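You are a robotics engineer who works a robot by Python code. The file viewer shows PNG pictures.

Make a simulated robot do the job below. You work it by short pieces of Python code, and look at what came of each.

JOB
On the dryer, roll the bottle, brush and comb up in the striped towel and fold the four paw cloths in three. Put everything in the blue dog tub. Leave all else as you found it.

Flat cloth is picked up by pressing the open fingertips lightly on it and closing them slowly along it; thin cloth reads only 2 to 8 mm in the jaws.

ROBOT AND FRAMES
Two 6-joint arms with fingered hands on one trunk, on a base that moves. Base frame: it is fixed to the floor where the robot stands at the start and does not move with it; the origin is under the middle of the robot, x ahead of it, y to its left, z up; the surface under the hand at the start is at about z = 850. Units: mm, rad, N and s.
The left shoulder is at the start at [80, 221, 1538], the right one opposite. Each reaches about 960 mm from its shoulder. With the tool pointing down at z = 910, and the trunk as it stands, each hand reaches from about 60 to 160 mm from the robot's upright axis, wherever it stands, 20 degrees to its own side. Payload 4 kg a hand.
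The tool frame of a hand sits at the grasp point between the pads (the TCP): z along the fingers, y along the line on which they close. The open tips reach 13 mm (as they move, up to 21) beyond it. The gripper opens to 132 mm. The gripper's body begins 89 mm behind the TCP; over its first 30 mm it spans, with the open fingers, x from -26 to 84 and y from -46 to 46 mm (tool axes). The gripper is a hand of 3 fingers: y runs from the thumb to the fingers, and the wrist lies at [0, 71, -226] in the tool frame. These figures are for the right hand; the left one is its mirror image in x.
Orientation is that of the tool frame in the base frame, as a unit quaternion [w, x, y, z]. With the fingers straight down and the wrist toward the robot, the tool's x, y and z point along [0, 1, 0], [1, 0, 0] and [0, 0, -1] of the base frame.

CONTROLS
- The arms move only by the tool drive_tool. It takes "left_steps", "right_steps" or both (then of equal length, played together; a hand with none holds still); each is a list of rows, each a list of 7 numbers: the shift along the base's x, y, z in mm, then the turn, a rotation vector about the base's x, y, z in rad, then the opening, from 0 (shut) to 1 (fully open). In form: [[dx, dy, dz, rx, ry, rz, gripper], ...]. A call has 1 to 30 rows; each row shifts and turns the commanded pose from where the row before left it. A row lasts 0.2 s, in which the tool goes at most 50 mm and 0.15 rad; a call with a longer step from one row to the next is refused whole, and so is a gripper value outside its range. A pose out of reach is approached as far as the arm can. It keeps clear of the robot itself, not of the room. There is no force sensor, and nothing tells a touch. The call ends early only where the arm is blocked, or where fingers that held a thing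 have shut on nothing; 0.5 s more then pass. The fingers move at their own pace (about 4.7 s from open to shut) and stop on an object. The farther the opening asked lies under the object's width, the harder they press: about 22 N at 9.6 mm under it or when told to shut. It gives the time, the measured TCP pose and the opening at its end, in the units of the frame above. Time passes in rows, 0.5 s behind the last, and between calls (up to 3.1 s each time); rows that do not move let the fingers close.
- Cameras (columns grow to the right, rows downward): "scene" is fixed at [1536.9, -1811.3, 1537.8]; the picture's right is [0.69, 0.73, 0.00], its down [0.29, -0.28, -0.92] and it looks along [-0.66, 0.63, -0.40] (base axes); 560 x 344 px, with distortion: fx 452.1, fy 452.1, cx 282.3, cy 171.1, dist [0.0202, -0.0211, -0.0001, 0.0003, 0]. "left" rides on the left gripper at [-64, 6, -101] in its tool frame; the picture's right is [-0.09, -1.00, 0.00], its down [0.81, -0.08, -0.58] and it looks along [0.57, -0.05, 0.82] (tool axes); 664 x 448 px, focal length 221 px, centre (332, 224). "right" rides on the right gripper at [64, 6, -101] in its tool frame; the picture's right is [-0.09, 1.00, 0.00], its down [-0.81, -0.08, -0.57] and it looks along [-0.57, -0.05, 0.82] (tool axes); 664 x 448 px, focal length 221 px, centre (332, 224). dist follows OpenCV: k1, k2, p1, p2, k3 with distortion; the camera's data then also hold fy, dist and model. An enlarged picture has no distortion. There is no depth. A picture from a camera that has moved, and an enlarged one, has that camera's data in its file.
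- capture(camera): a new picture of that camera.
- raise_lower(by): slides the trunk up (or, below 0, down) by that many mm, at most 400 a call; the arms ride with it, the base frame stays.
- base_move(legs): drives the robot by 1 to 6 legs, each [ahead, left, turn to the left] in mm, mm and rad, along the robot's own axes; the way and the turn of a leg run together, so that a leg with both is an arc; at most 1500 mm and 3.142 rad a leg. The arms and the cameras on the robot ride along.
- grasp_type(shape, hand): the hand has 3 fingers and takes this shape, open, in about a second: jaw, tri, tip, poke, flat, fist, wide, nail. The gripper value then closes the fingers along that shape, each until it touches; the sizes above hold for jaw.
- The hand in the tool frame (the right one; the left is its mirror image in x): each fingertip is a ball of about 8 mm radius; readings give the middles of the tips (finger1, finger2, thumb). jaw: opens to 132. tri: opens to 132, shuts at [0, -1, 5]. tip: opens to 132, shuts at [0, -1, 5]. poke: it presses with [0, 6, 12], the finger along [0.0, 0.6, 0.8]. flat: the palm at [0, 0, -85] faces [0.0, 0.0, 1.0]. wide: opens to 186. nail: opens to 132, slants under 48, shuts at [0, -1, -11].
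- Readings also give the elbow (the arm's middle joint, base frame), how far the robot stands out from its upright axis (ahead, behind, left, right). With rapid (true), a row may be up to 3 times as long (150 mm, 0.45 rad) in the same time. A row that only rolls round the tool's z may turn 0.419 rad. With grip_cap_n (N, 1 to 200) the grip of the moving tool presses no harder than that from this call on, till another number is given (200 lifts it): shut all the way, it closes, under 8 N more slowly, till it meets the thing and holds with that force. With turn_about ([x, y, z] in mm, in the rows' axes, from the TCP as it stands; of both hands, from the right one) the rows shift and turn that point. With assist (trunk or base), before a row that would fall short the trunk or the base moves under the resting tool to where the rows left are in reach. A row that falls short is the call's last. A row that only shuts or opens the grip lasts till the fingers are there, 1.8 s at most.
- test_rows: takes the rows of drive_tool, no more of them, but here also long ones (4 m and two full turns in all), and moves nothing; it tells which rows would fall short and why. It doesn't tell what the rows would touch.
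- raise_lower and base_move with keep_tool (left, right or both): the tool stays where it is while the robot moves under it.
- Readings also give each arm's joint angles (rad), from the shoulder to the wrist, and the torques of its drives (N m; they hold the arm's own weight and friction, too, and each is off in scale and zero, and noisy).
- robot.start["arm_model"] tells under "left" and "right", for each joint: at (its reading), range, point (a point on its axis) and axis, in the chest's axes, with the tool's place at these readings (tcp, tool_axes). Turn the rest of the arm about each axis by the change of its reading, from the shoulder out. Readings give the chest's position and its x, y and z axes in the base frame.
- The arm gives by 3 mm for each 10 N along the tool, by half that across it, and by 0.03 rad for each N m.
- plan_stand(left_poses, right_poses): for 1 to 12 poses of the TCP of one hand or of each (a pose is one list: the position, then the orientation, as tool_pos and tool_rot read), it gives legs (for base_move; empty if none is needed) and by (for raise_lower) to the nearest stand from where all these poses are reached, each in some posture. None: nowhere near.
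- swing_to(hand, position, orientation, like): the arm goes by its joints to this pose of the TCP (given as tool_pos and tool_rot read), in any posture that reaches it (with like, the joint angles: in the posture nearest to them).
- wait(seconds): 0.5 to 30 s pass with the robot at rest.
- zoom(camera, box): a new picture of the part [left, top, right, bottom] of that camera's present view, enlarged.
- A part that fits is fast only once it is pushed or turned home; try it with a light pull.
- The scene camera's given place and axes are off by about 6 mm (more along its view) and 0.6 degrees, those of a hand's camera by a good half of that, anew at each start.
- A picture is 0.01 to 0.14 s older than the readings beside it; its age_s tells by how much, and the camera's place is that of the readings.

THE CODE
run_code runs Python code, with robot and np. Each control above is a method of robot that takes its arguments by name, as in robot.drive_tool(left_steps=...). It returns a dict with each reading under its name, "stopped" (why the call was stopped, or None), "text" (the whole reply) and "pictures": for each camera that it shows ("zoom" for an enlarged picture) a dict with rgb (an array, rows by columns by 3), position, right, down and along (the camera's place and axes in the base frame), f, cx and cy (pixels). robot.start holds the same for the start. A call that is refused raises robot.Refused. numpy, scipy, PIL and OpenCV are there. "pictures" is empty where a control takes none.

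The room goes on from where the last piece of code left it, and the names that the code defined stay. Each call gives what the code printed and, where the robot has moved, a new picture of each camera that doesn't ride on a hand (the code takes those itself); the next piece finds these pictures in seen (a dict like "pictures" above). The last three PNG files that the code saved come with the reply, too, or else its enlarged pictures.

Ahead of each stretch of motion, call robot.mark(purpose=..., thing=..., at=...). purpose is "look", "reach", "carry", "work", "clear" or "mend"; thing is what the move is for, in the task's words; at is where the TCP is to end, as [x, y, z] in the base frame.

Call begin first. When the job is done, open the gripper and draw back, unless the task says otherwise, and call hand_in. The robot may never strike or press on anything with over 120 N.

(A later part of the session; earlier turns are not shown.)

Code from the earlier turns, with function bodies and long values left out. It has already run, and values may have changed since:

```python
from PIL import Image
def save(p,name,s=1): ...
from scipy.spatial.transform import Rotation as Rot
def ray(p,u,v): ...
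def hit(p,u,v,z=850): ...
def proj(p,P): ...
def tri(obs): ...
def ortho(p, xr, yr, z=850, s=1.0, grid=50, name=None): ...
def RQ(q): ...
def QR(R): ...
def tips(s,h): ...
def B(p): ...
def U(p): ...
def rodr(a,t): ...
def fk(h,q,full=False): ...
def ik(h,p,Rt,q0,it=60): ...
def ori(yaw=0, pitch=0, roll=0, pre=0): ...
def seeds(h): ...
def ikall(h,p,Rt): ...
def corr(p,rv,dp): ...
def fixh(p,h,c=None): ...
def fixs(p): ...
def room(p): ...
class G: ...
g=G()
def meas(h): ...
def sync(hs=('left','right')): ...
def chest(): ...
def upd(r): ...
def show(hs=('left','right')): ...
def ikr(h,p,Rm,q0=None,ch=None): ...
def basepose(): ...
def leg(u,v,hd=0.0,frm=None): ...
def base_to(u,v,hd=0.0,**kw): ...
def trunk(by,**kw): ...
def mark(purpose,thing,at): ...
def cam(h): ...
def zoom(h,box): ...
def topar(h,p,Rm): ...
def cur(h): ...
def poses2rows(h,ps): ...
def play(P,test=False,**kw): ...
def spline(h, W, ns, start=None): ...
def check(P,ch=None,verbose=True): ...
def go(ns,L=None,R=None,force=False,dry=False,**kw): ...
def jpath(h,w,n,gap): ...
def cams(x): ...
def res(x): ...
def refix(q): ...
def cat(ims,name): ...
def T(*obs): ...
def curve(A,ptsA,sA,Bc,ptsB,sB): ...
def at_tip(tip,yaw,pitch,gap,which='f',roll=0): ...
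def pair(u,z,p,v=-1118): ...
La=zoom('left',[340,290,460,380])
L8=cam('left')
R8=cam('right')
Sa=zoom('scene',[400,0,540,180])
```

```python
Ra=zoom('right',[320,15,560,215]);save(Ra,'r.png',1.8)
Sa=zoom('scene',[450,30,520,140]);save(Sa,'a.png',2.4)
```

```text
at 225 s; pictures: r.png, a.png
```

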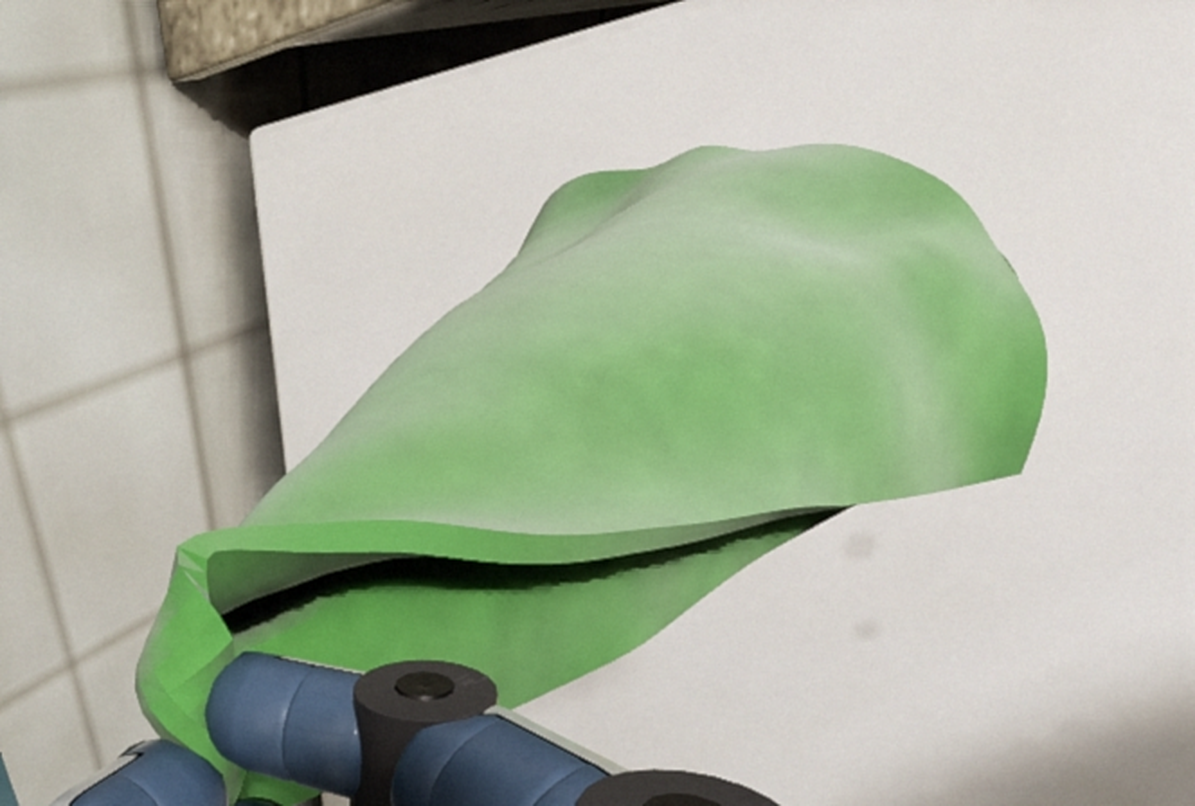

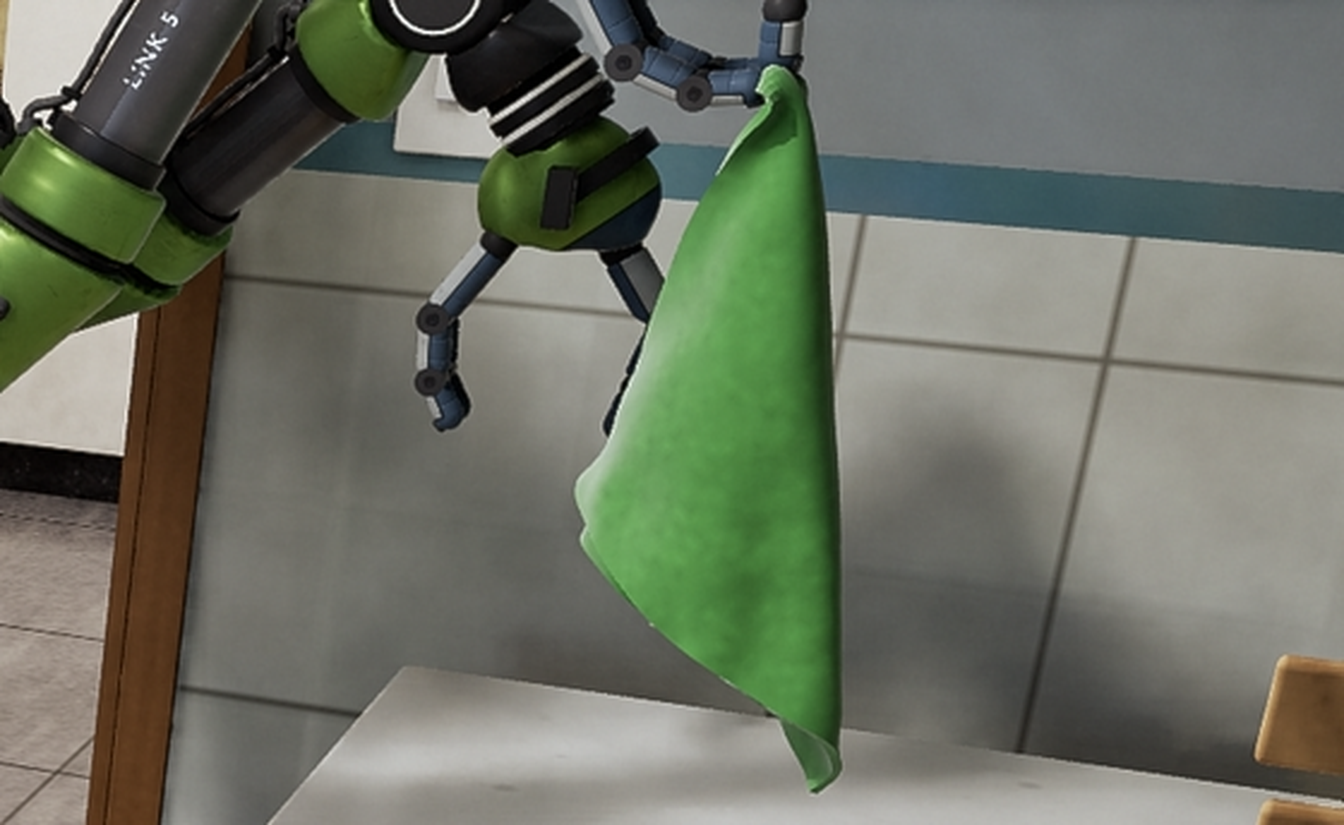

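```python
Ra2=zoom('right',[320,15,560,215]); Sa2=zoom('scene',[450,30,520,140])
print(np.abs(Ra2['rgb'].astype(int)-Ra['rgb']).mean(),np.abs(Sa2['rgb'].astype(int)-Sa['rgb']).mean())
print('corner',T((Ra,1022,472,1.8),(Sa,577,487,2.4)),T((Ra,1022,472,1.8),(Sa,582,540,2.4)))
sil=[(770,70),(745,125),(718,170),(680,240),(645,330),(610,430),(577,487),(585,520),(582,540),(620,595),(690,655),(770,712),(812,792)]
curve(Ra,[(400,530),(600,545),(850,503),(940,490),(1046,360),(1000,255),(940,185),(830,145),(710,147)],1.8,Sa,sil,2.4)
print('bottom',T((Ra,590,175,1.8),(Sa,830,785,2.4)))
save(Sa2,'a.png',2)
for yaw,pitch,roll in [(-180,0,-90),(-180,0,-60),(-90,90,0),(-90,60,0),(-180,60,0)]:
  for p in [(640,-470,1100),(720,-400,1080)]:
    q,e,a=ikr('left',p,ori(yaw,pitch,roll),q0=g.s['left_joint angles']); print(yaw,pitch,roll,p,q.round(2).tolist(),round(e,1),round(a,3))
```

```text
26.206060850545036 2.378450304540421
corner [ 684.7 -460.3 1100.     1.5] [ 688.1 -451.4 1071.8    3. ]
(400, 530) [[732.9, -503.1, 1267.5]]
(600, 545) [[719.9, -489.5, 1233.0]]
(850, 503) [[702.8, -471.9, 1157.5], [725.9, -429.2, 1030.0]]
(940, 490) [[694.0, -463.1, 1121.0], [701.8, -442.2, 1056.0]]
(1046, 360) []
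(1000, 255) [[695.5, -506.2, 1119.0], [699.9, -500.9, 1083.5]]
(940, 185) [[703.9, -521.2, 1139.9], [715.8, -514.3, 1070.9]]
(830, 145) [[712.3, -532.4, 1178.3], [743.4, -524.8, 1053.4]]
(710, 147) [[718.7, -536.6, 1210.2], [778.2, -528.4, 1033.3]]
bottom [ 827.7 -525.7  993.     1.7]
-180 0 -90 (640, -470, 1100) [-0.23, -0.02, 0.0, 1.71, 1.42, -0.68, -2.95] 0.0 0.0
-180 0 -90 (720, -400, 1080) [-0.04, 0.18, 0.0, 1.41, 1.55, -0.86, -3.0] 10.2 0.112
-180 0 -60 (640, -470, 1100) [-0.31, 0.05, 0.0, 1.96, 0.58, -0.98, -2.5] 0.0 0.0
-180 0 -60 (720, -400, 1080) [-0.11, 0.21, 0.0, 1.71, 0.8, -1.02, -2.74] 0.0 0.0
-90 90 0 (640, -470, 1100) [-1.08, 0.13, 0.0, 1.54, -1.59, -1.75, -0.1] 0.0 0.0
-90 90 0 (720, -400, 1080) [-0.83, 0.11, 0.0, 1.5, -1.57, -1.5, -0.04] 0.0 0.0
-90 60 0 (640, -470, 1100) [-1.02, 0.21, 0.0, 1.76, -1.27, -1.89, -0.67] 0.0 0.0
-90 60 0 (720, -400, 1080) [-0.78, 0.19, 0.0, 1.73, -1.18, -1.66, -0.7] 0.0 0.0
-180 60 0 (640, -470, 1100) [-1.0, -0.03, 0.0, 1.87, -1.59, -0.95, -1.78] 0.0 0.0
-180 60 0 (720, -400, 1080) [-0.71, -0.03, 0.0, 1.81, -1.59, -0.67, -1.69] 0.0 0.0
at 228 s; pictures: a.png
```

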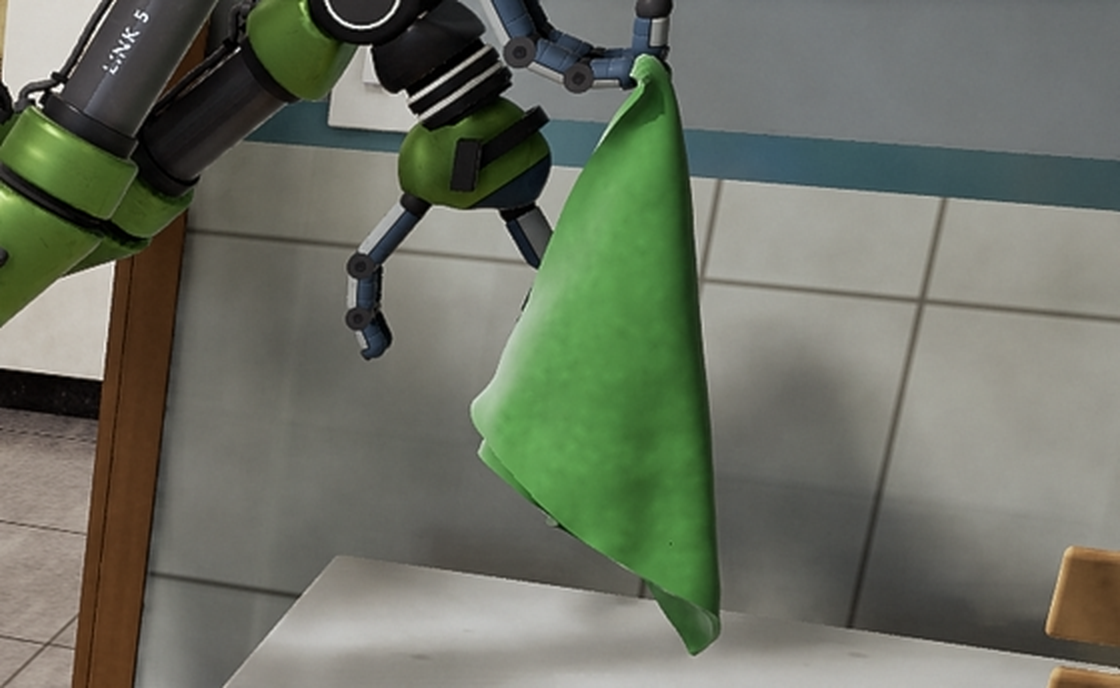

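```python
mark('reach','green paw cloth',(686,-465,1095))
go([13],L=[[675,-335,1105,-180,0,-75,44]]); show(['left'])
L8=cam('left');Ra=zoom('right',[320,15,560,215]);Sa=zoom('scene',[450,30,520,140])
save(L8,'l.png',1.8);save(Ra,'r.png',1.5);save(Sa,'a.png',2)
```

```text
left rows 13 step 11.9 rot 0.151 dq 0.15 qend [0.1, 0.08, 0.0, 1.78, 1.17, -1.09, -2.86] BAD []
Traceback (most recent call last):
  File "code71", line 3, in <module>
    go([13],L=[[675,-335,1105,-180,0,-75,44]]); show(['left'])
    ~~^^^^^^^^^^^^^^^^^^^^^^^^^^^^^^^^^^^^^^^^
  File "code15", line 56, in go
    if not ok and not force: raise RuntimeError('path not feasible')
                             ^^^^^^^^^^^^^^^^^^^^^^^^^^^^^^^^^^^^^^^
RuntimeError: path not feasible
at 228 s; pictures: none, as the robot has not moved
```

```python
def maxstep(P):
    k=0
    for h,ps in P.items():
        p0,Rp=g.cmd[h]
        for p,Rm,_ in ps:
            k=max(k,np.linalg.norm(p-p0)/49,np.linalg.norm(Rot.from_matrix(Rm@Rp.T).as_rotvec())/0.147); p0,Rp=p,Rm
    return k
def go(ns,L=None,R=None,force=False,dry=False,**kw):
    ns=list(ns)
    for it in range(8):
        P={}
        if L is not None: P['left']=spline('left',L,ns)
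        if R is not None: P['right']=spline('right',R,ns)
        k=maxstep(P)
        if k<=1: break
        ns=[int(np.ceil(n*min(k,1.5))) if n>1 else n for n in ns]
    ok=check(P,verbose=dry)
    if dry: return P
    if not ok and not force: raise RuntimeError('path not feasible')
    return play(P,**kw)
go([14],L=[[675,-335,1105,-180,0,-75,44]]); show(['left'])
L8=cam('left');Ra=zoom('right',[320,15,560,215]);Sa=zoom('scene',[450,30,520,140])
save(L8,'l.png',1.8);save(Ra,'r.png',1.5);save(Sa,'a.png',2)
```

```text
t 234.8 chest [ 132.1 -390.2 1472.6] head 1.5
left pos [ 674.6 -333.5 1104.7] err [-0.4  1.5 -0.3] ang 0.1 gap 44.0 q [ 0.1  0.1  0.   1.8  1.2 -1.1 -2.9] tips [[644.1, -335.4, 1091.6], [644.7, -341.8, 1115.6], [706.1, -336.8, 1103.5]]
at 235 s; pictures: scene, l.png, r.png, a.png
```

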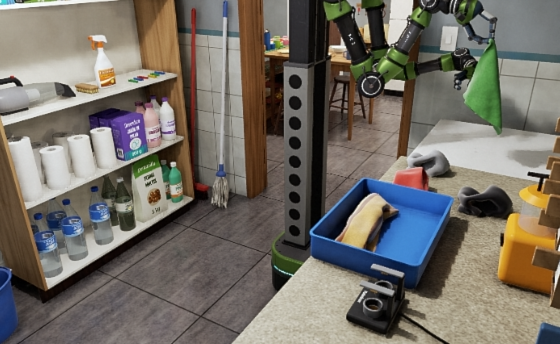

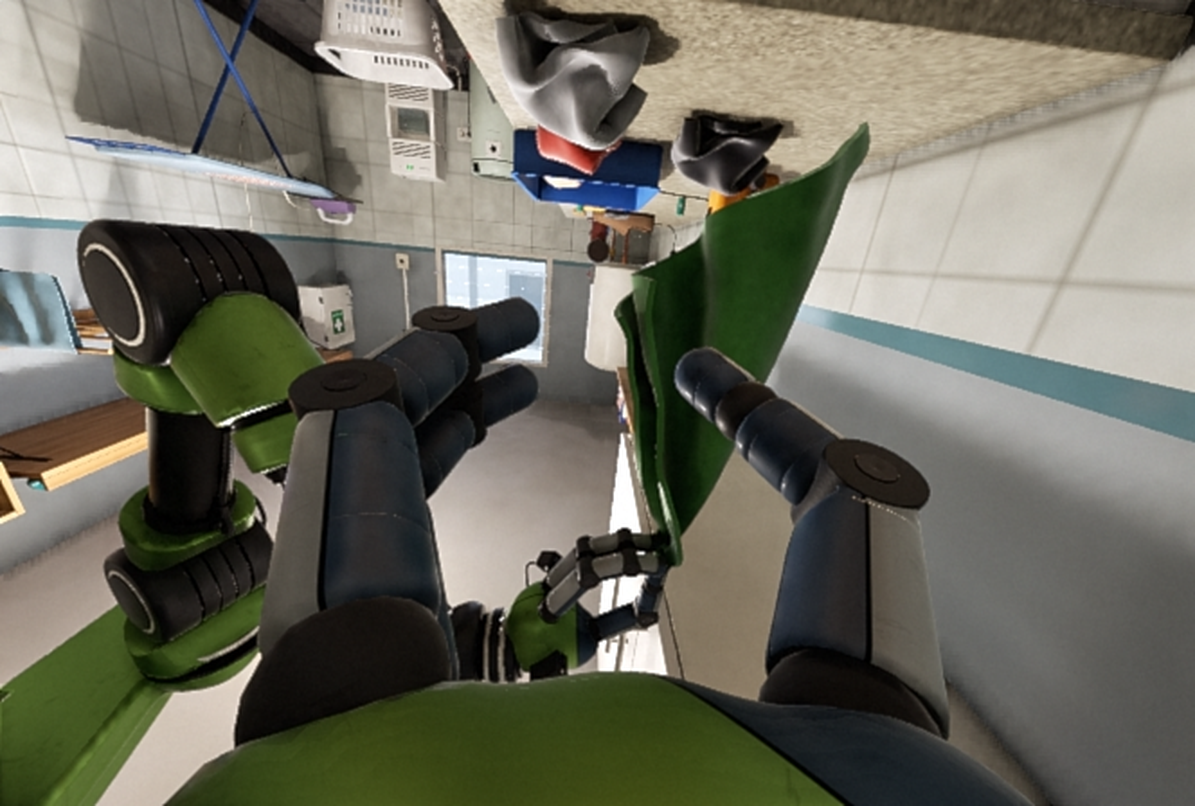

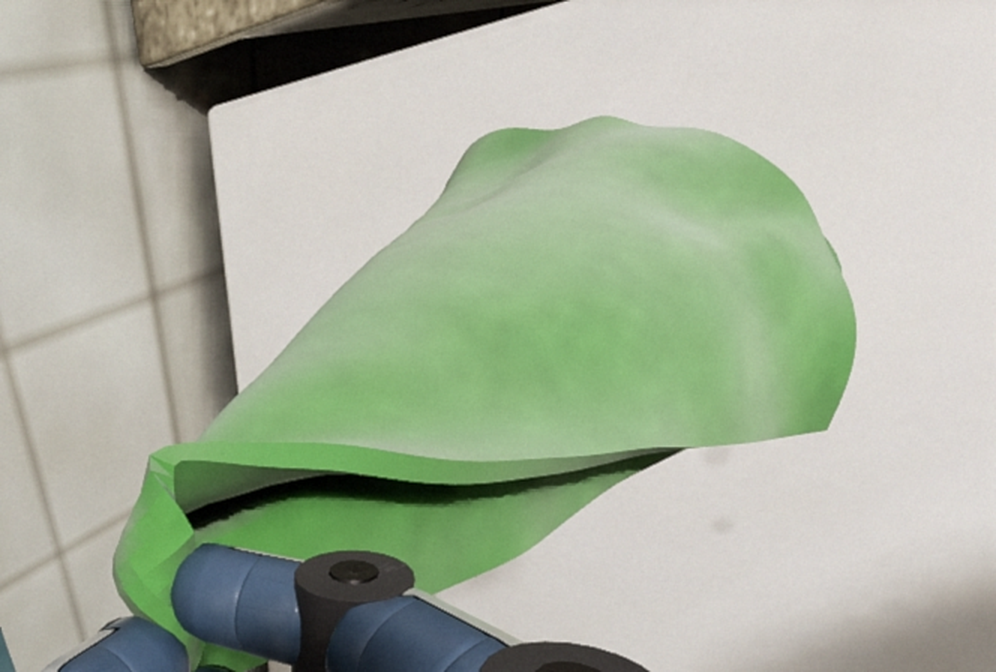

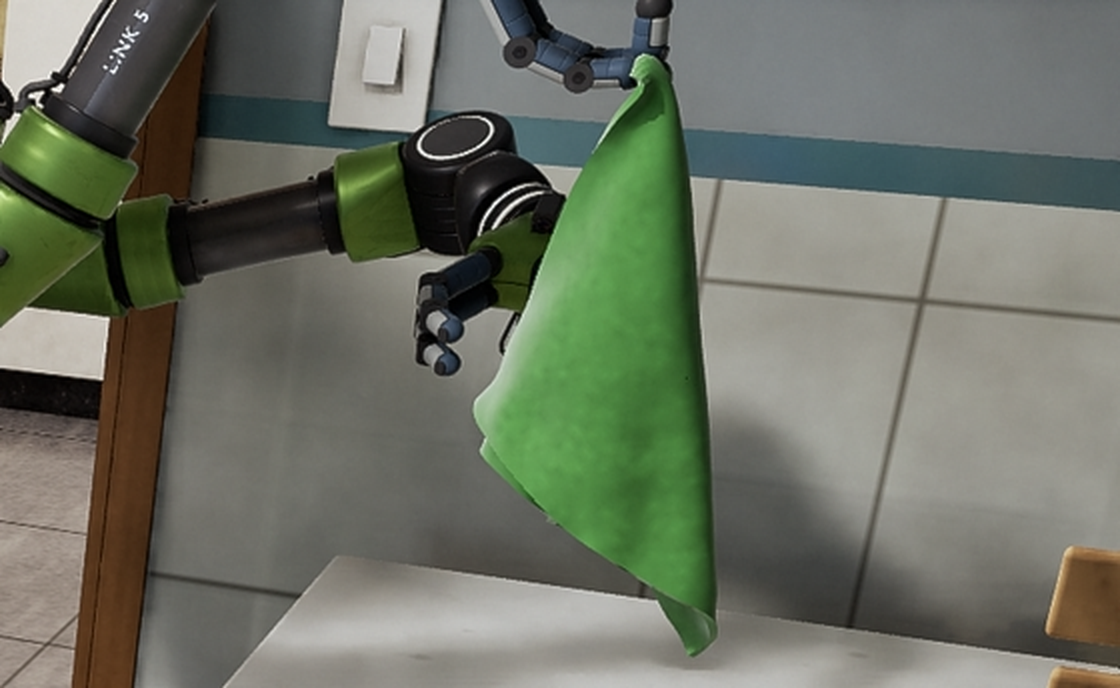

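```python
La=zoom('left',[310,120,430,290]);Ra=zoom('right',[420,70,580,190]);Sa=zoom('scene',[452,85,492,120])
save(La,'l.png',2);save(Ra,'r.png',1.5);save(Sa,'a.png',2)
```

```text
at 235 s; pictures: l.png, r.png, a.png
```

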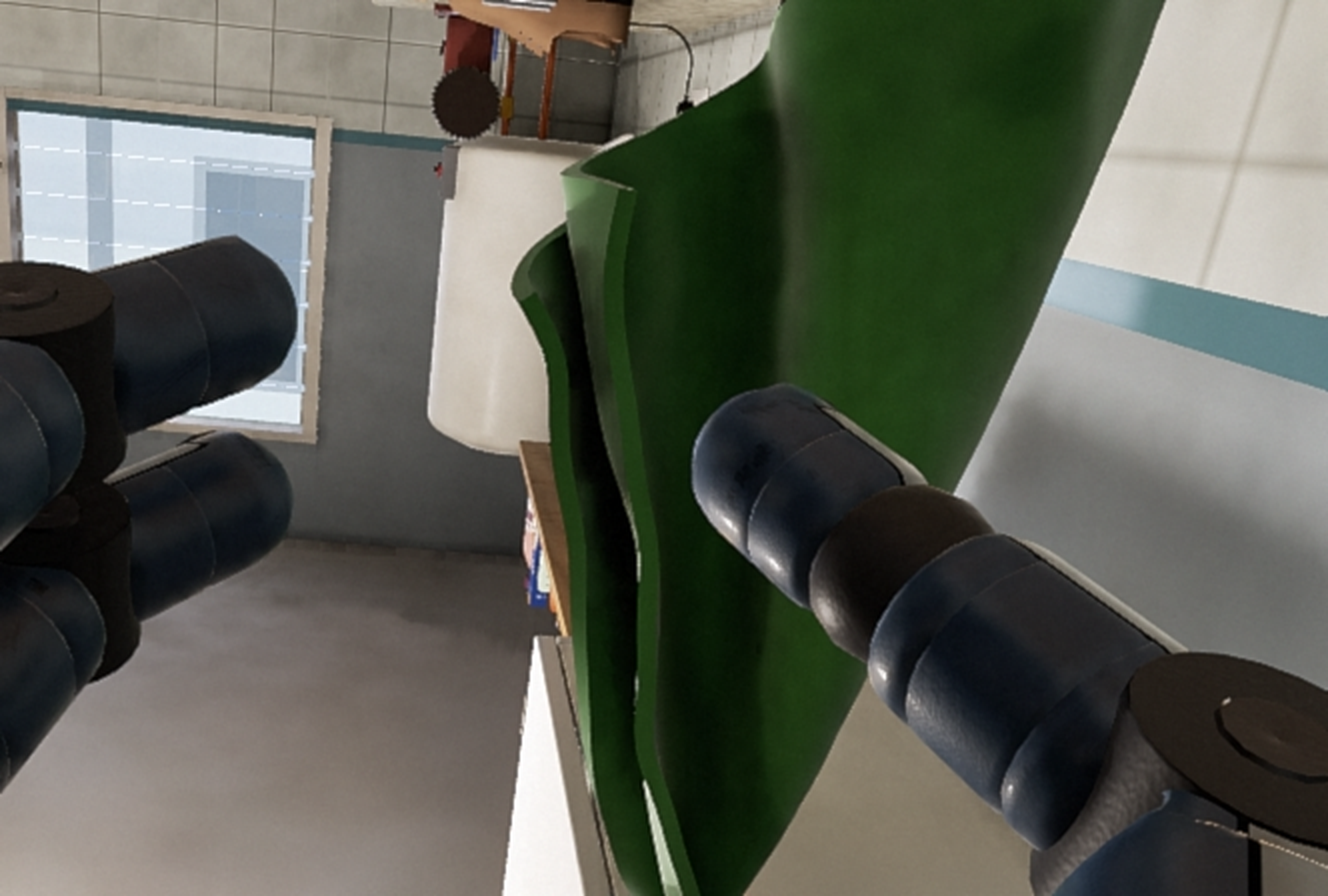

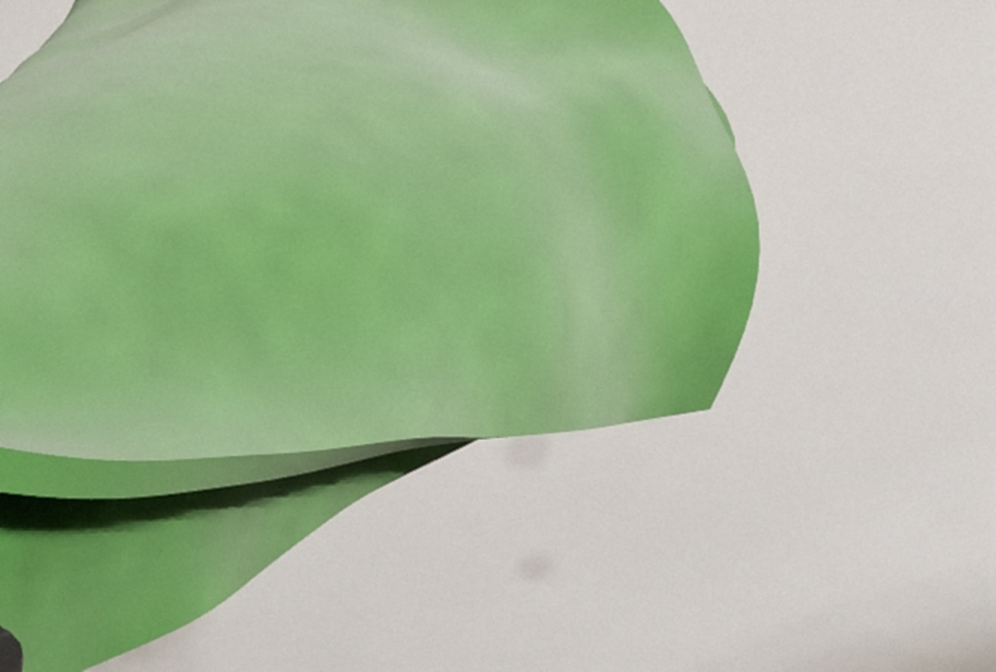

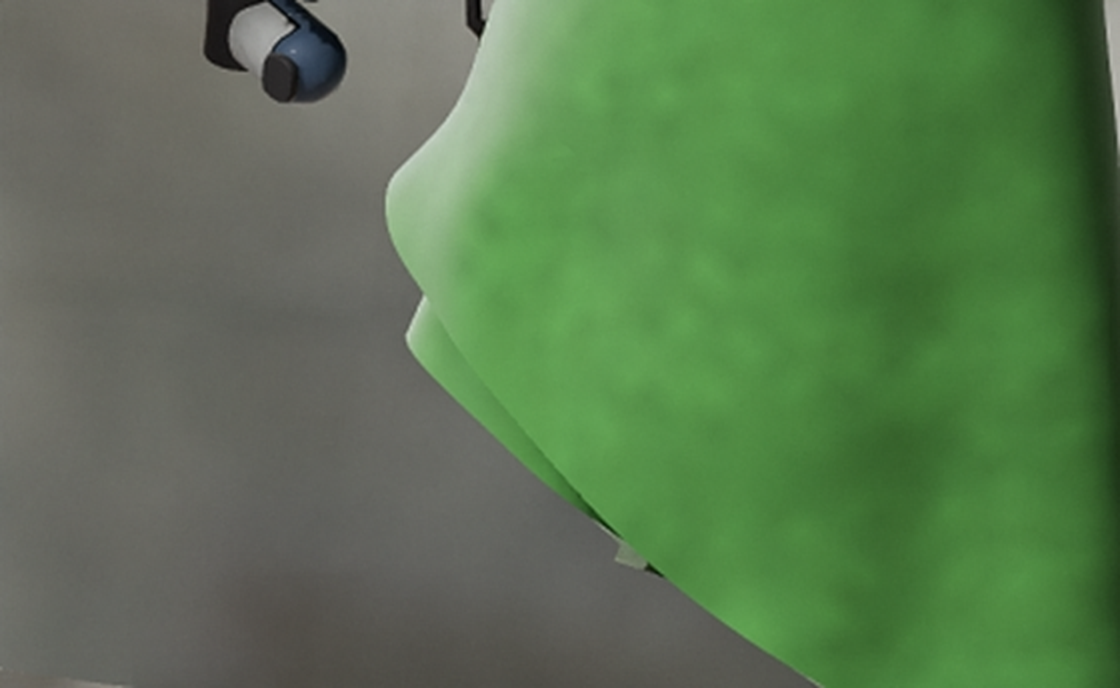

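```python
print('O',T((La,527,295,2),(Ra,711,408,1.5)))
print('O bend',T((La,513,283,2),(Sa,386,205,2)))
print('I bend',T((La,562,175,2),(Sa,407,340,2)))
A=meas('right')[0]
for nm,uv in [('I',(632,188)),('I edge',(618,300)),('I edge2',(640,500))]:
    o,d=ray(La,uv[0]/2,uv[1]/2)
    print(nm)
    for t in range(150,270,15):
        X=o+t*d; print('  ',X.round(0),round(np.linalg.norm(X-A)),(proj(Sa,X)*2).round(0),(proj(Ra,X)*1.5).round(0))
curve(La,[(600,152),(660,125),(720,90),(765,60)],2,Sa,[(407,340),(450,390),(520,455),(600,525),(650,575),(820,688)],2)
curve(La,[(530,250),(565,225)],2,Sa,[(386,205),(395,245),(425,295),(480,385),(560,475),(620,540)],2);
```

```text
O [ 685.  -451.7 1102.6    0.3]
O bend [ 684.4 -478.9 1103.4    0.9]
I bend [ 692.8 -484.6 1080.1    0.5]
I
   [ 688. -363. 1077.] 261 [498. 202.] [583. 781.]
   [ 691. -377. 1077.] 254 [497. 218.] [587. 720.]
   [ 693. -392. 1078.] 248 [497. 234.] [591. 657.]
   [ 696. -407. 1078.] 242 [496. 251.] [596. 590.]
   [ 698. -422. 1079.] 237 [496. 268.] [601. 519.]
   [ 700. -437. 1080.] 233 [495. 285.] [606. 443.]
   [ 703. -451. 1080.] 229 [495. 303.] [612. 363.]
   [ 705. -466. 1081.] 227 [495. 320.] [618. 277.]
I edge
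   [ 688. -361. 1090.] 250 [510. 133.] [564. 816.]
   [ 691. -376. 1092.] 242 [511. 142.] [566. 759.]
   [ 693. -391. 1094.] 233 [512. 150.] [568. 699.]
   [ 696. -405. 1096.] 226 [512. 159.] [570. 634.]
   [ 698. -420. 1098.] 219 [513. 169.] [572. 565.]
   [ 700. -435. 1100.] 214 [514. 178.] [574. 492.]
   [ 703. -450. 1102.] 209 [515. 187.] [577. 413.]
   [ 705. -464. 1103.] 205 [516. 197.] [580. 329.]
I edge2
   [ 694. -355. 1114.] 232 [564.   8.] [493. 892.]
   [ 697. -369. 1118.] 221 [571.   3.] [485. 844.]
   [ 700. -383. 1123.] 210 [578.  -2.] [476. 793.]
   [ 702. -397. 1127.] 199 [585.  -7.] [467. 738.]
   [ 705. -411. 1131.] 190 [593. -12.] [458. 679.]
   [ 708. -426. 1135.] 180 [600. -18.] [447. 616.]
   [ 711. -440. 1140.] 172 [607. -23.] [436. 548.]
   [ 714. -454. 1144.] 165 [615. -28.] [424. 474.]
(600, 152) [[700.6, -488.2, 1074.6]]
(660, 125) [[715.2, -499.8, 1067.6]]
(720, 90) [[728.0, -500.9, 1058.8]]
(765, 60) [[736.8, -499.3, 1051.7]]
(530, 250) [[686.0, -470.7, 1095.6]]
(565, 225) [[694.8, -488.6, 1091.0]]
at 235 s; pictures: none, as the robot has not moved
```

```python
def hitv(p,u,v,vv):
    o,d=ray(p,u,v); return o+d*(vv-o[1])/d[1]
edgeR=[(711,408),(600,428),(480,440),(300,465),(130,478),(0,470)]
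curve(La,[(545,330),(558,380),(563,450),(578,560),(583,680)],2,Ra,edgeR,1.5)
for uv in [(620,300),(627,370),(635,450),(648,560)]:
    print([hitv(La,uv[0]/2,uv[1]/2,vv).round(0).tolist() for vv in (-445,-455,-465)])
ims=[]
for i in range(3):
    p=zoom('left',[310,120,430,290]); ims.append(Image.fromarray(p['rgb']).crop((200,40,420,400)))
cat(ims,'a.png')
```

```text
(545, 330) [[689.3, -452.6, 1109.3]]
(558, 380) [[693.5, -454.6, 1119.8]]
(563, 450) [[696.9, -458.9, 1135.9]]
(578, 560) [[704.7, -466.7, 1163.9]]
(583, 680) [[711.7, -476.4, 1199.5]]
[[702.0, -445.0, 1101.0], [704.0, -455.0, 1102.0], [706.0, -465.0, 1104.0]]
[[706.0, -445.0, 1115.0], [708.0, -455.0, 1116.0], [709.0, -465.0, 1118.0]]
[[710.0, -445.0, 1131.0], [712.0, -455.0, 1133.0], [714.0, -465.0, 1136.0]]
[[716.0, -445.0, 1155.0], [718.0, -455.0, 1158.0], [721.0, -465.0, 1162.0]]
at 235 s; pictures: a.png
```

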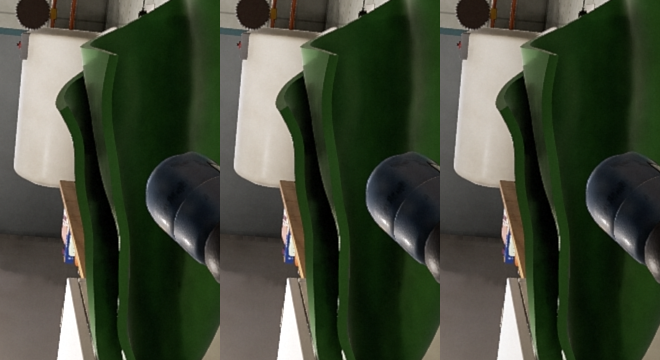

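```python
W=[at_tip((704,-425,1112),-180,0,52,'t',-78),at_tip((698.5,-451,1112),-180,0,52,'t',-78),at_tip((695,-470,1112),-180,0,52,'t',-78)]
go([5,3,3],L=W); show(['left'])
La=zoom('left',[250,130,450,320]);Ra=zoom('right',[420,70,620,220]);Sa=zoom('scene',[445,75,495,120])
save(La,'l.png',1.6);save(Ra,'r.png',1.4);save(Sa,'a.png',1.6)
```

```text
t 237.6 chest [ 132.1 -390.5 1472.6] head 1.5
left pos [ 660.4 -464.5 1112.2] err [-0.1  1.5 -0.6] ang 0.1 gap 51.7 q [-0.2  0.   0.   1.8  1.  -0.8 -2.7] tips [[626.6, -466.7, 1099.7], [626.5, -471.7, 1122.9], [695.1, -468.6, 1112.6]]
at 238 s; pictures: scene, l.png, r.png, a.png
```

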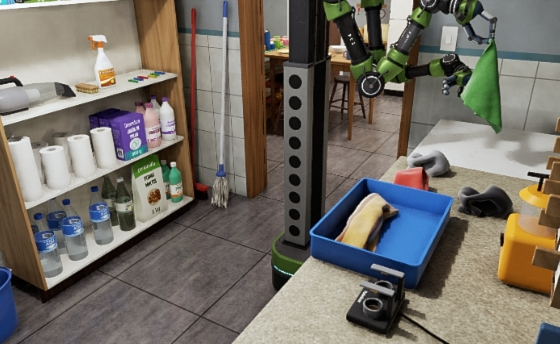

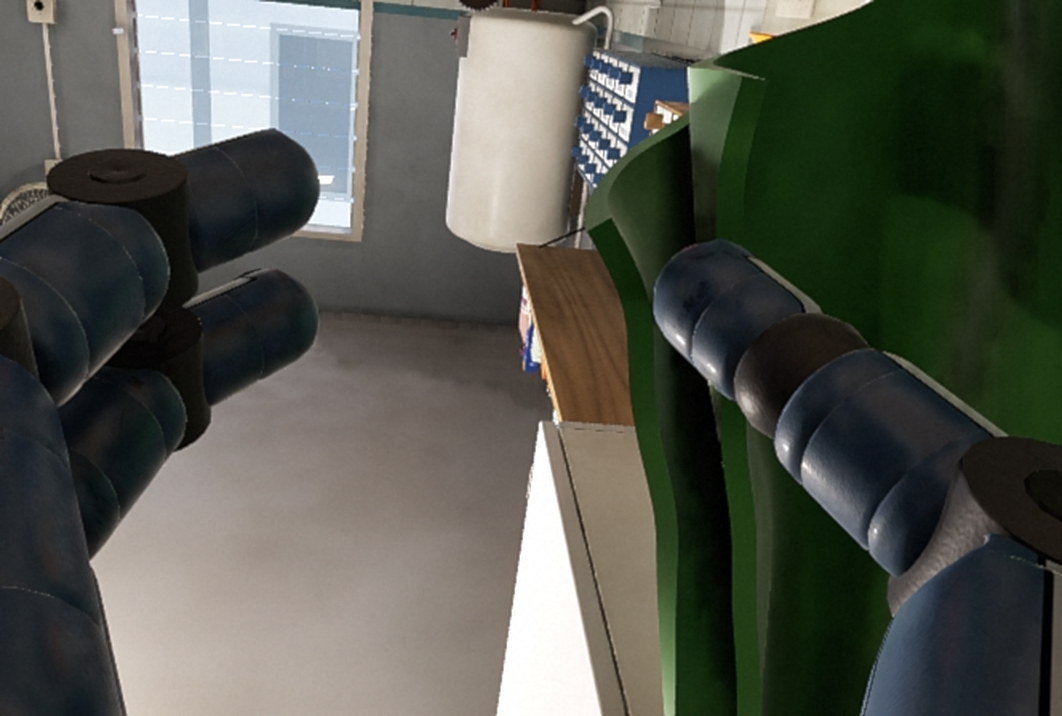

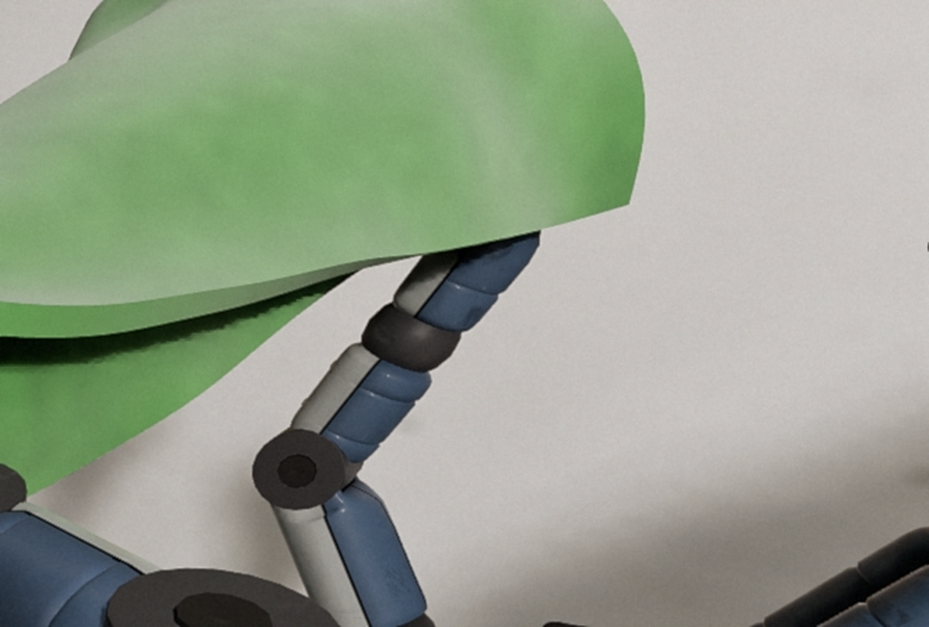

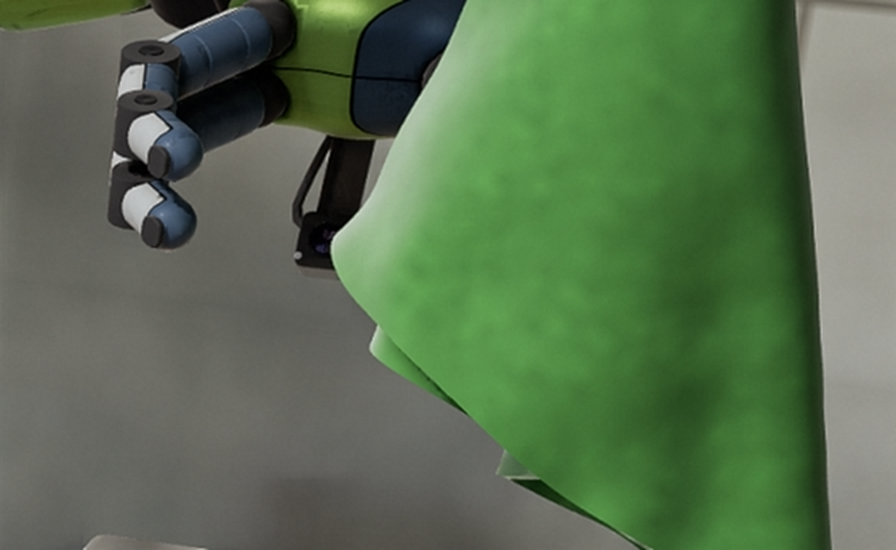

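```python
print('O',T((La,597,228,1.6),(Ra,629,204,1.4)))
edgeR=[(629,204),(540,230),(440,252),(360,268),(250,295),(100,315),(0,320)]
curve(La,[(625,270),(638,320),(645,400),(662,500)],1.6,Ra,edgeR,1.4)
for uv in [(755,80),(735,160),(735,450)]:
    print([hitv(La,uv[0]/1.6,uv[1]/1.6,vv).round(0).tolist() for vv in (-465,-475,-485)])
```

```text
O [ 676.3 -472.6 1102.9    0.7]
(625, 270) [[680.9, -472.3, 1109.0]]
(638, 320) [[684.6, -472.9, 1117.3]]
(645, 400) [[689.1, -475.1, 1132.5]]
(662, 500) [[697.0, -478.4, 1154.3]]
[[692.0, -465.0, 1079.0], [696.0, -475.0, 1079.0], [699.0, -485.0, 1080.0]]
[[692.0, -465.0, 1090.0], [695.0, -475.0, 1091.0], [699.0, -485.0, 1093.0]]
[[702.0, -465.0, 1135.0], [707.0, -475.0, 1141.0], [711.0, -485.0, 1146.0]]
at 238 s; pictures: none, as the robot has not moved
```

```python
mark('mend','green paw cloth',(699,-462,1085))
W=[at_tip((700,-440,1108),-180,0,52,'t',-78),at_tip((726,-438,1088),-180,0,48,'t',-78),at_tip((728,-467,1084),-180,0,44,'t',-78)]
go([6,3,4],L=W); show(['left'])
La=zoom('left',[250,130,450,320]);Ra=zoom('right',[420,70,620,220]);Sa=zoom('scene',[445,75,495,120])
save(La,'l.png',1.6);save(Ra,'r.png',1.4);save(Sa,'a.png',1.6)
```

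```text
t 241.2 chest [ 132.2 -390.6 1472.6] head 1.5
left pos [ 697.  -461.8 1084.6] err [-0.5  1.3 -0.2] ang 0.1 gap 43.1 q [-0.2  0.1  0.   1.6  1.1 -0.8 -2.8] tips [[665.5, -463.8, 1071.9], [666.9, -469.1, 1095.1], [727.5, -466.3, 1083.5]]
at 241 s; pictures: scene, l.png, r.png, a.png
```

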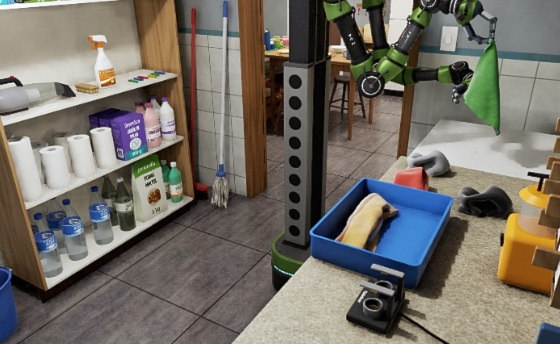

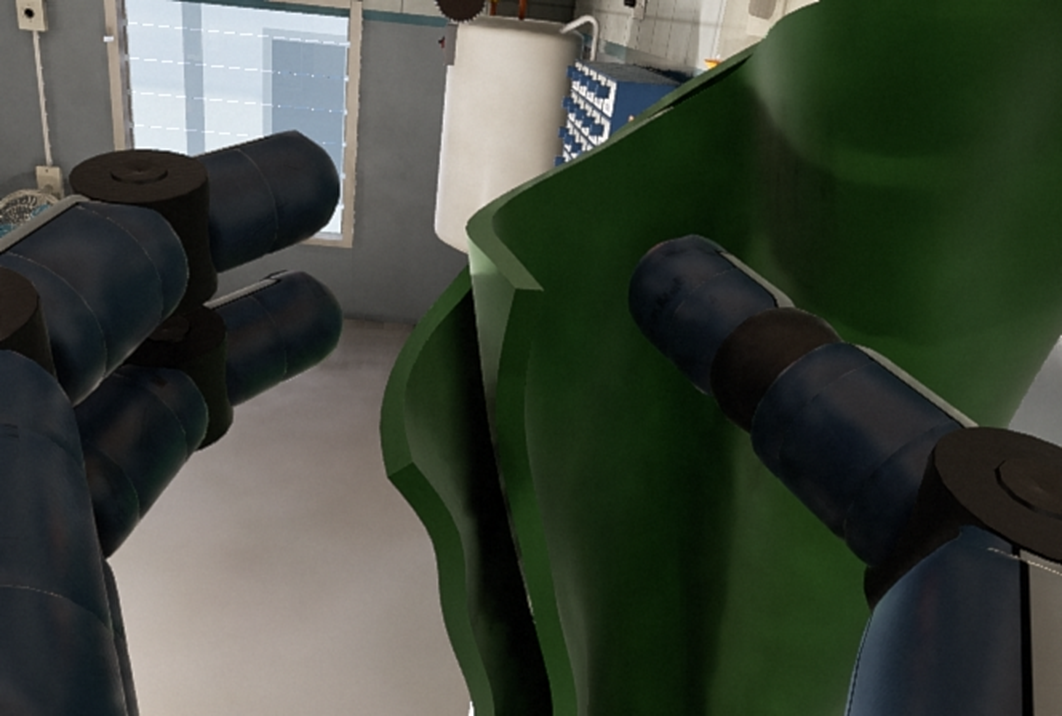

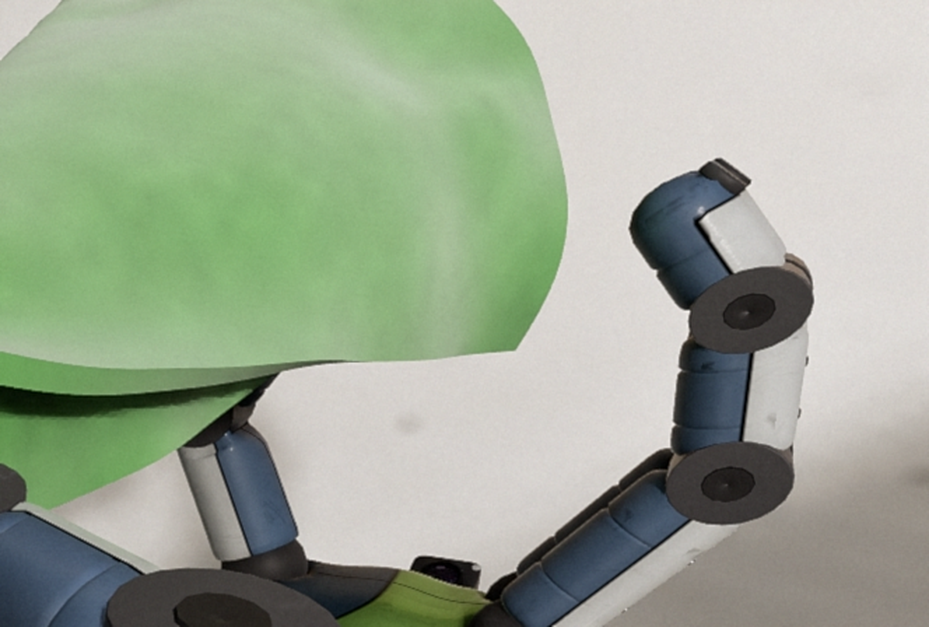

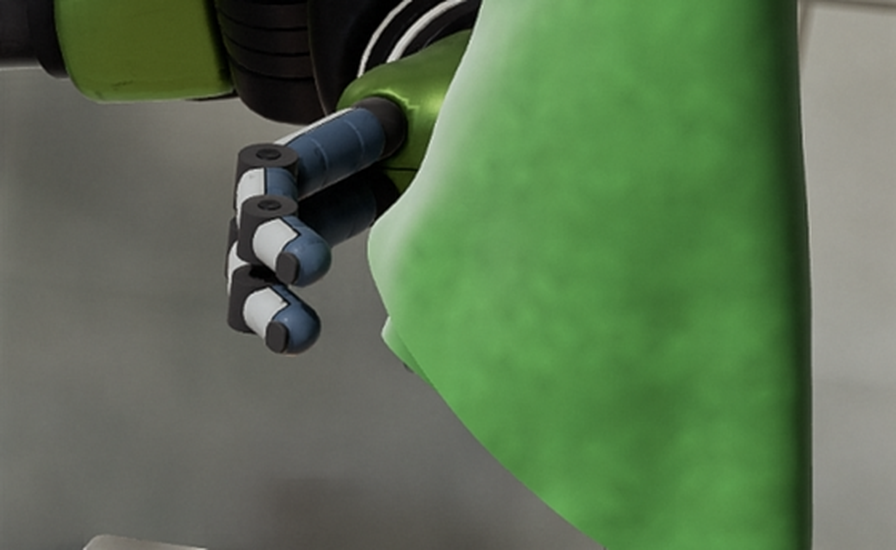

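```python
print('O',T((La,398,470,1.6),(Ra,516,350,1.4)))
print('I',T((L8,651,279,1.8),(La,530,290,1.6)),[hitv(La,530/1.6,290/1.6,vv).round(0).tolist() for vv in (-440,-450,-460)])
print('I bend',T((La,468,225,1.6),(Sa,382,335,1.6)))
curve(La,[(385,430),(400,365),(430,315),(465,278)],1.6,Sa,[(400,205),(372,235),(370,260),(385,310),(410,360),(470,440)],1.6);
```

```text
O [ 685.9 -442.2 1103.9    1. ]
I [ 700.6 -451.3 1079.7    0.1] [[699.0, -440.0, 1076.0], [701.0, -450.0, 1079.0], [702.0, -460.0, 1083.0]]
I bend [ 692.2 -466.1 1075.2    0.3]
(385, 430) [[682.6, -446.8, 1100.4]]
(400, 365) [[683.9, -454.6, 1093.9]]
(430, 315) [[687.6, -456.0, 1086.3]]
(465, 278) [[693.2, -482.4, 1089.0]]
at 241 s; pictures: none, as the robot has not moved
```

```python
upd(robot.wait(seconds=5))
La=zoom('left',[250,130,450,320]);Ra=zoom('right',[420,70,620,220]); a=Image.fromarray(La['rgb']); b=Image.fromarray(Ra['rgb']); cat([a,b],'a.png')
go([8,2],L=[[697,-461,1083,None,None,None,0],[]]); show(['left'])
La=zoom('left',[250,130,450,320]);Ra=zoom('right',[420,70,620,220])
save(La,'l.png',1.6);save(Ra,'r.png',1.4)
```

```text
t 251.7 chest [ 132.3 -390.6 1472.6] head 1.5
left pos [ 696.8 -459.5 1082.6] err [-0.2  1.5 -0.4] ang 0.1 gap 6.8 q [-0.2  0.1  0.   1.6  1.1 -0.8 -2.8] tips [[694.5, -457.4, 1070.6], [690.9, -465.7, 1094.0], [699.0, -458.6, 1082.7]]
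at 252 s; pictures: scene, a.png, l.png, r.png
```

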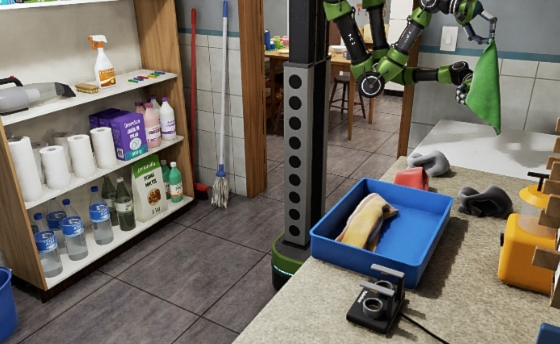

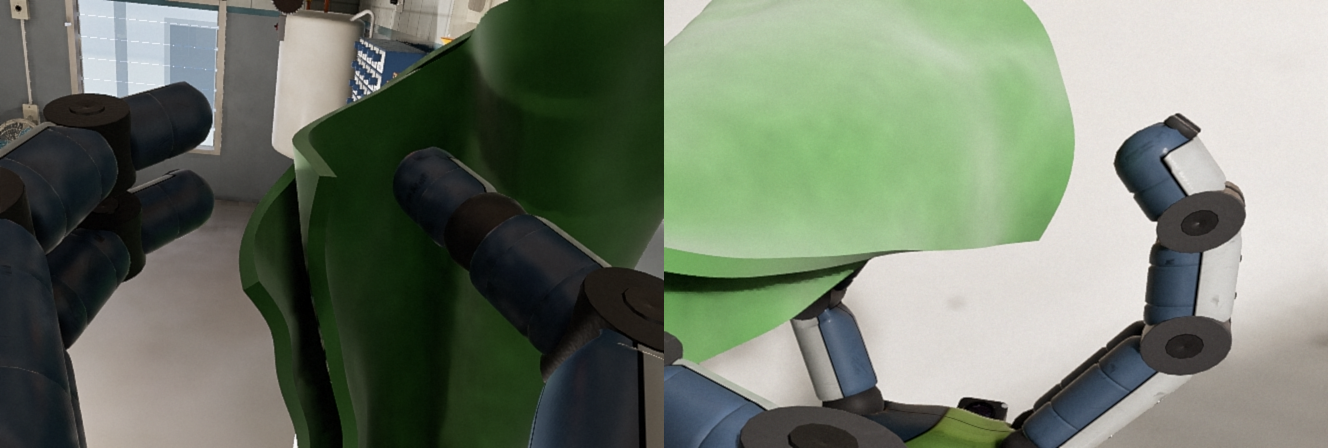

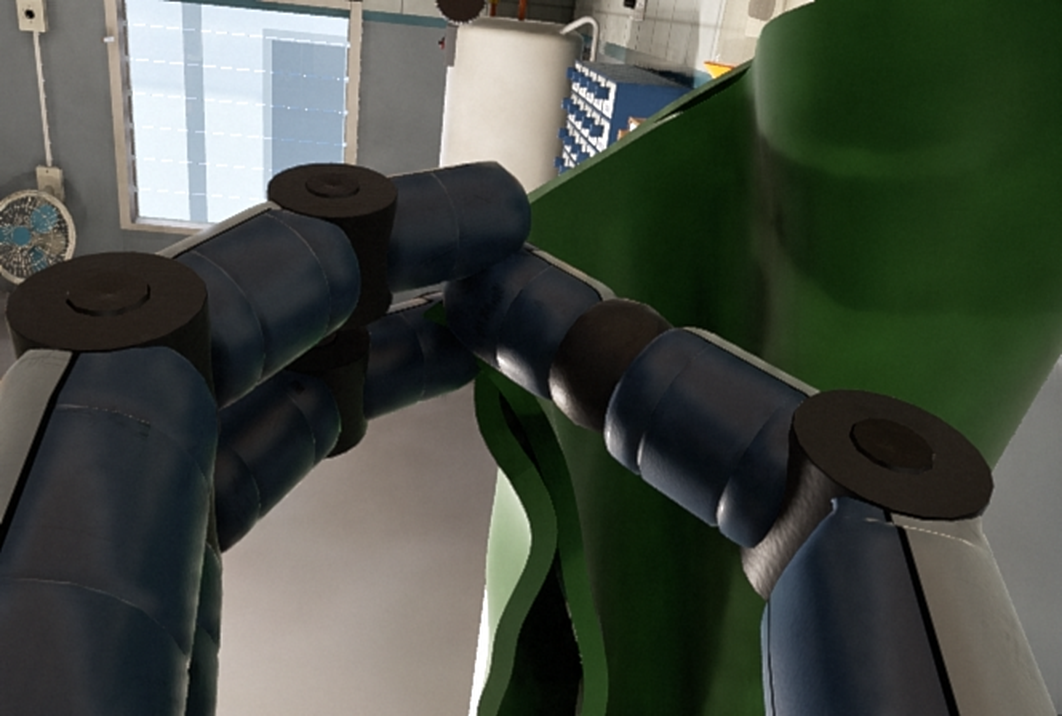

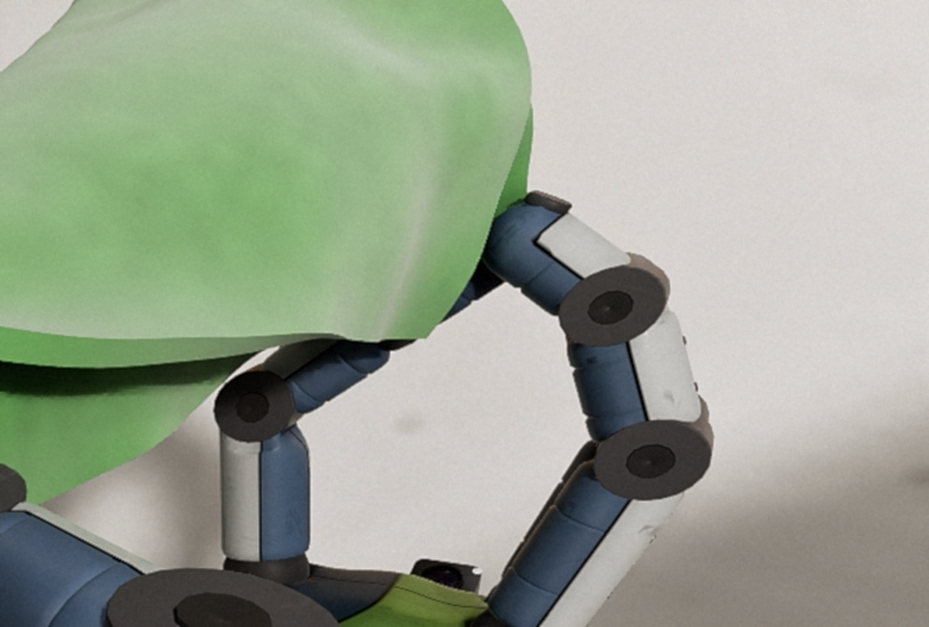

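```python
mark('work','green paw cloth',(660,-290,1130))
def spread(M1,D1,lend,rend,n=16,k=5):
    cl=cur('left');cr=cur('right'); M0=(cl[:3]+cr[:3])/2; d0=cl[:3]-cr[:3]; D0=np.linalg.norm(d0); e0=d0/D0; e1=np.array([0,1.,0])
    ax=np.cross(e0,e1); an=np.arctan2(np.linalg.norm(ax),e0@e1); ax/=np.linalg.norm(ax)
    Ls=[];Rs=[]
    sm=lambda t:t*t*(3-2*t)
    for i in range(1,n+1):
        t=0.5*sm(i/n)+0.5*i/n; M=M0+(np.array(M1)-M0)*t; e=Rot.from_rotvec(ax*an*t).apply(e0); D=D0+(D1-D0)*t-8*np.sin(np.pi*t)
        a=cl[3:6]+(np.array(lend)-cl[3:6])*t; b=cr[3:6]+(np.array(rend)-cr[3:6])*t
        Ls.append((M+e*D/2,ori(*a),0.)); Rs.append((M-e*D/2,ori(*b),0.))
    return {'left':Ls,'right':Rs}
P=spread((665,-398,1130),212,(-180,0,0),(180,0,0),n=18)
if check(P): play(P); show()
L8=cam('left');R8=cam('right');save(L8,'l.png',1.3);save(R8,'r.png',1.3)
Sa=zoom('scene',[420,40,530,160]);save(Sa,'a.png',2)
```

```text
left rows 18 step 13.6 rot 0.094 dq 0.08 qend [-0.33, 0.32, 0.0, 2.09, -0.2, -1.73, -2.93]  []
right rows 18 step 14.3 rot 0.055 dq 0.04 qend [-0.24, 0.28, 0.0, 2.14, -0.17, -1.74, -2.96]  []
t 256.1 chest [ 132.5 -391.  1472.6] head 1.5
left pos [ 664.5 -291.4 1129.8] err [-0.5  0.6 -0.2] ang 0.3 gap 1.3 q [-0.3  0.3  0.   2.1 -0.2 -1.7 -2.9] tips [[663.0, -279.5, 1126.7], [658.8, -303.6, 1125.4], [665.4, -291.5, 1129.6]]
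right pos [ 665.7 -503.7 1129.8] err [ 0.7  0.3 -0.2] ang 0.3 gap 7.0 q [-0.2  0.3  0.   2.1 -0.2 -1.7 -3. ] tips [[656.3, -515.3, 1126.5], [659.0, -491.9, 1125.7], [670.1, -503.7, 1129.0]]
at 257 s; pictures: scene, l.png, r.png, a.png
```

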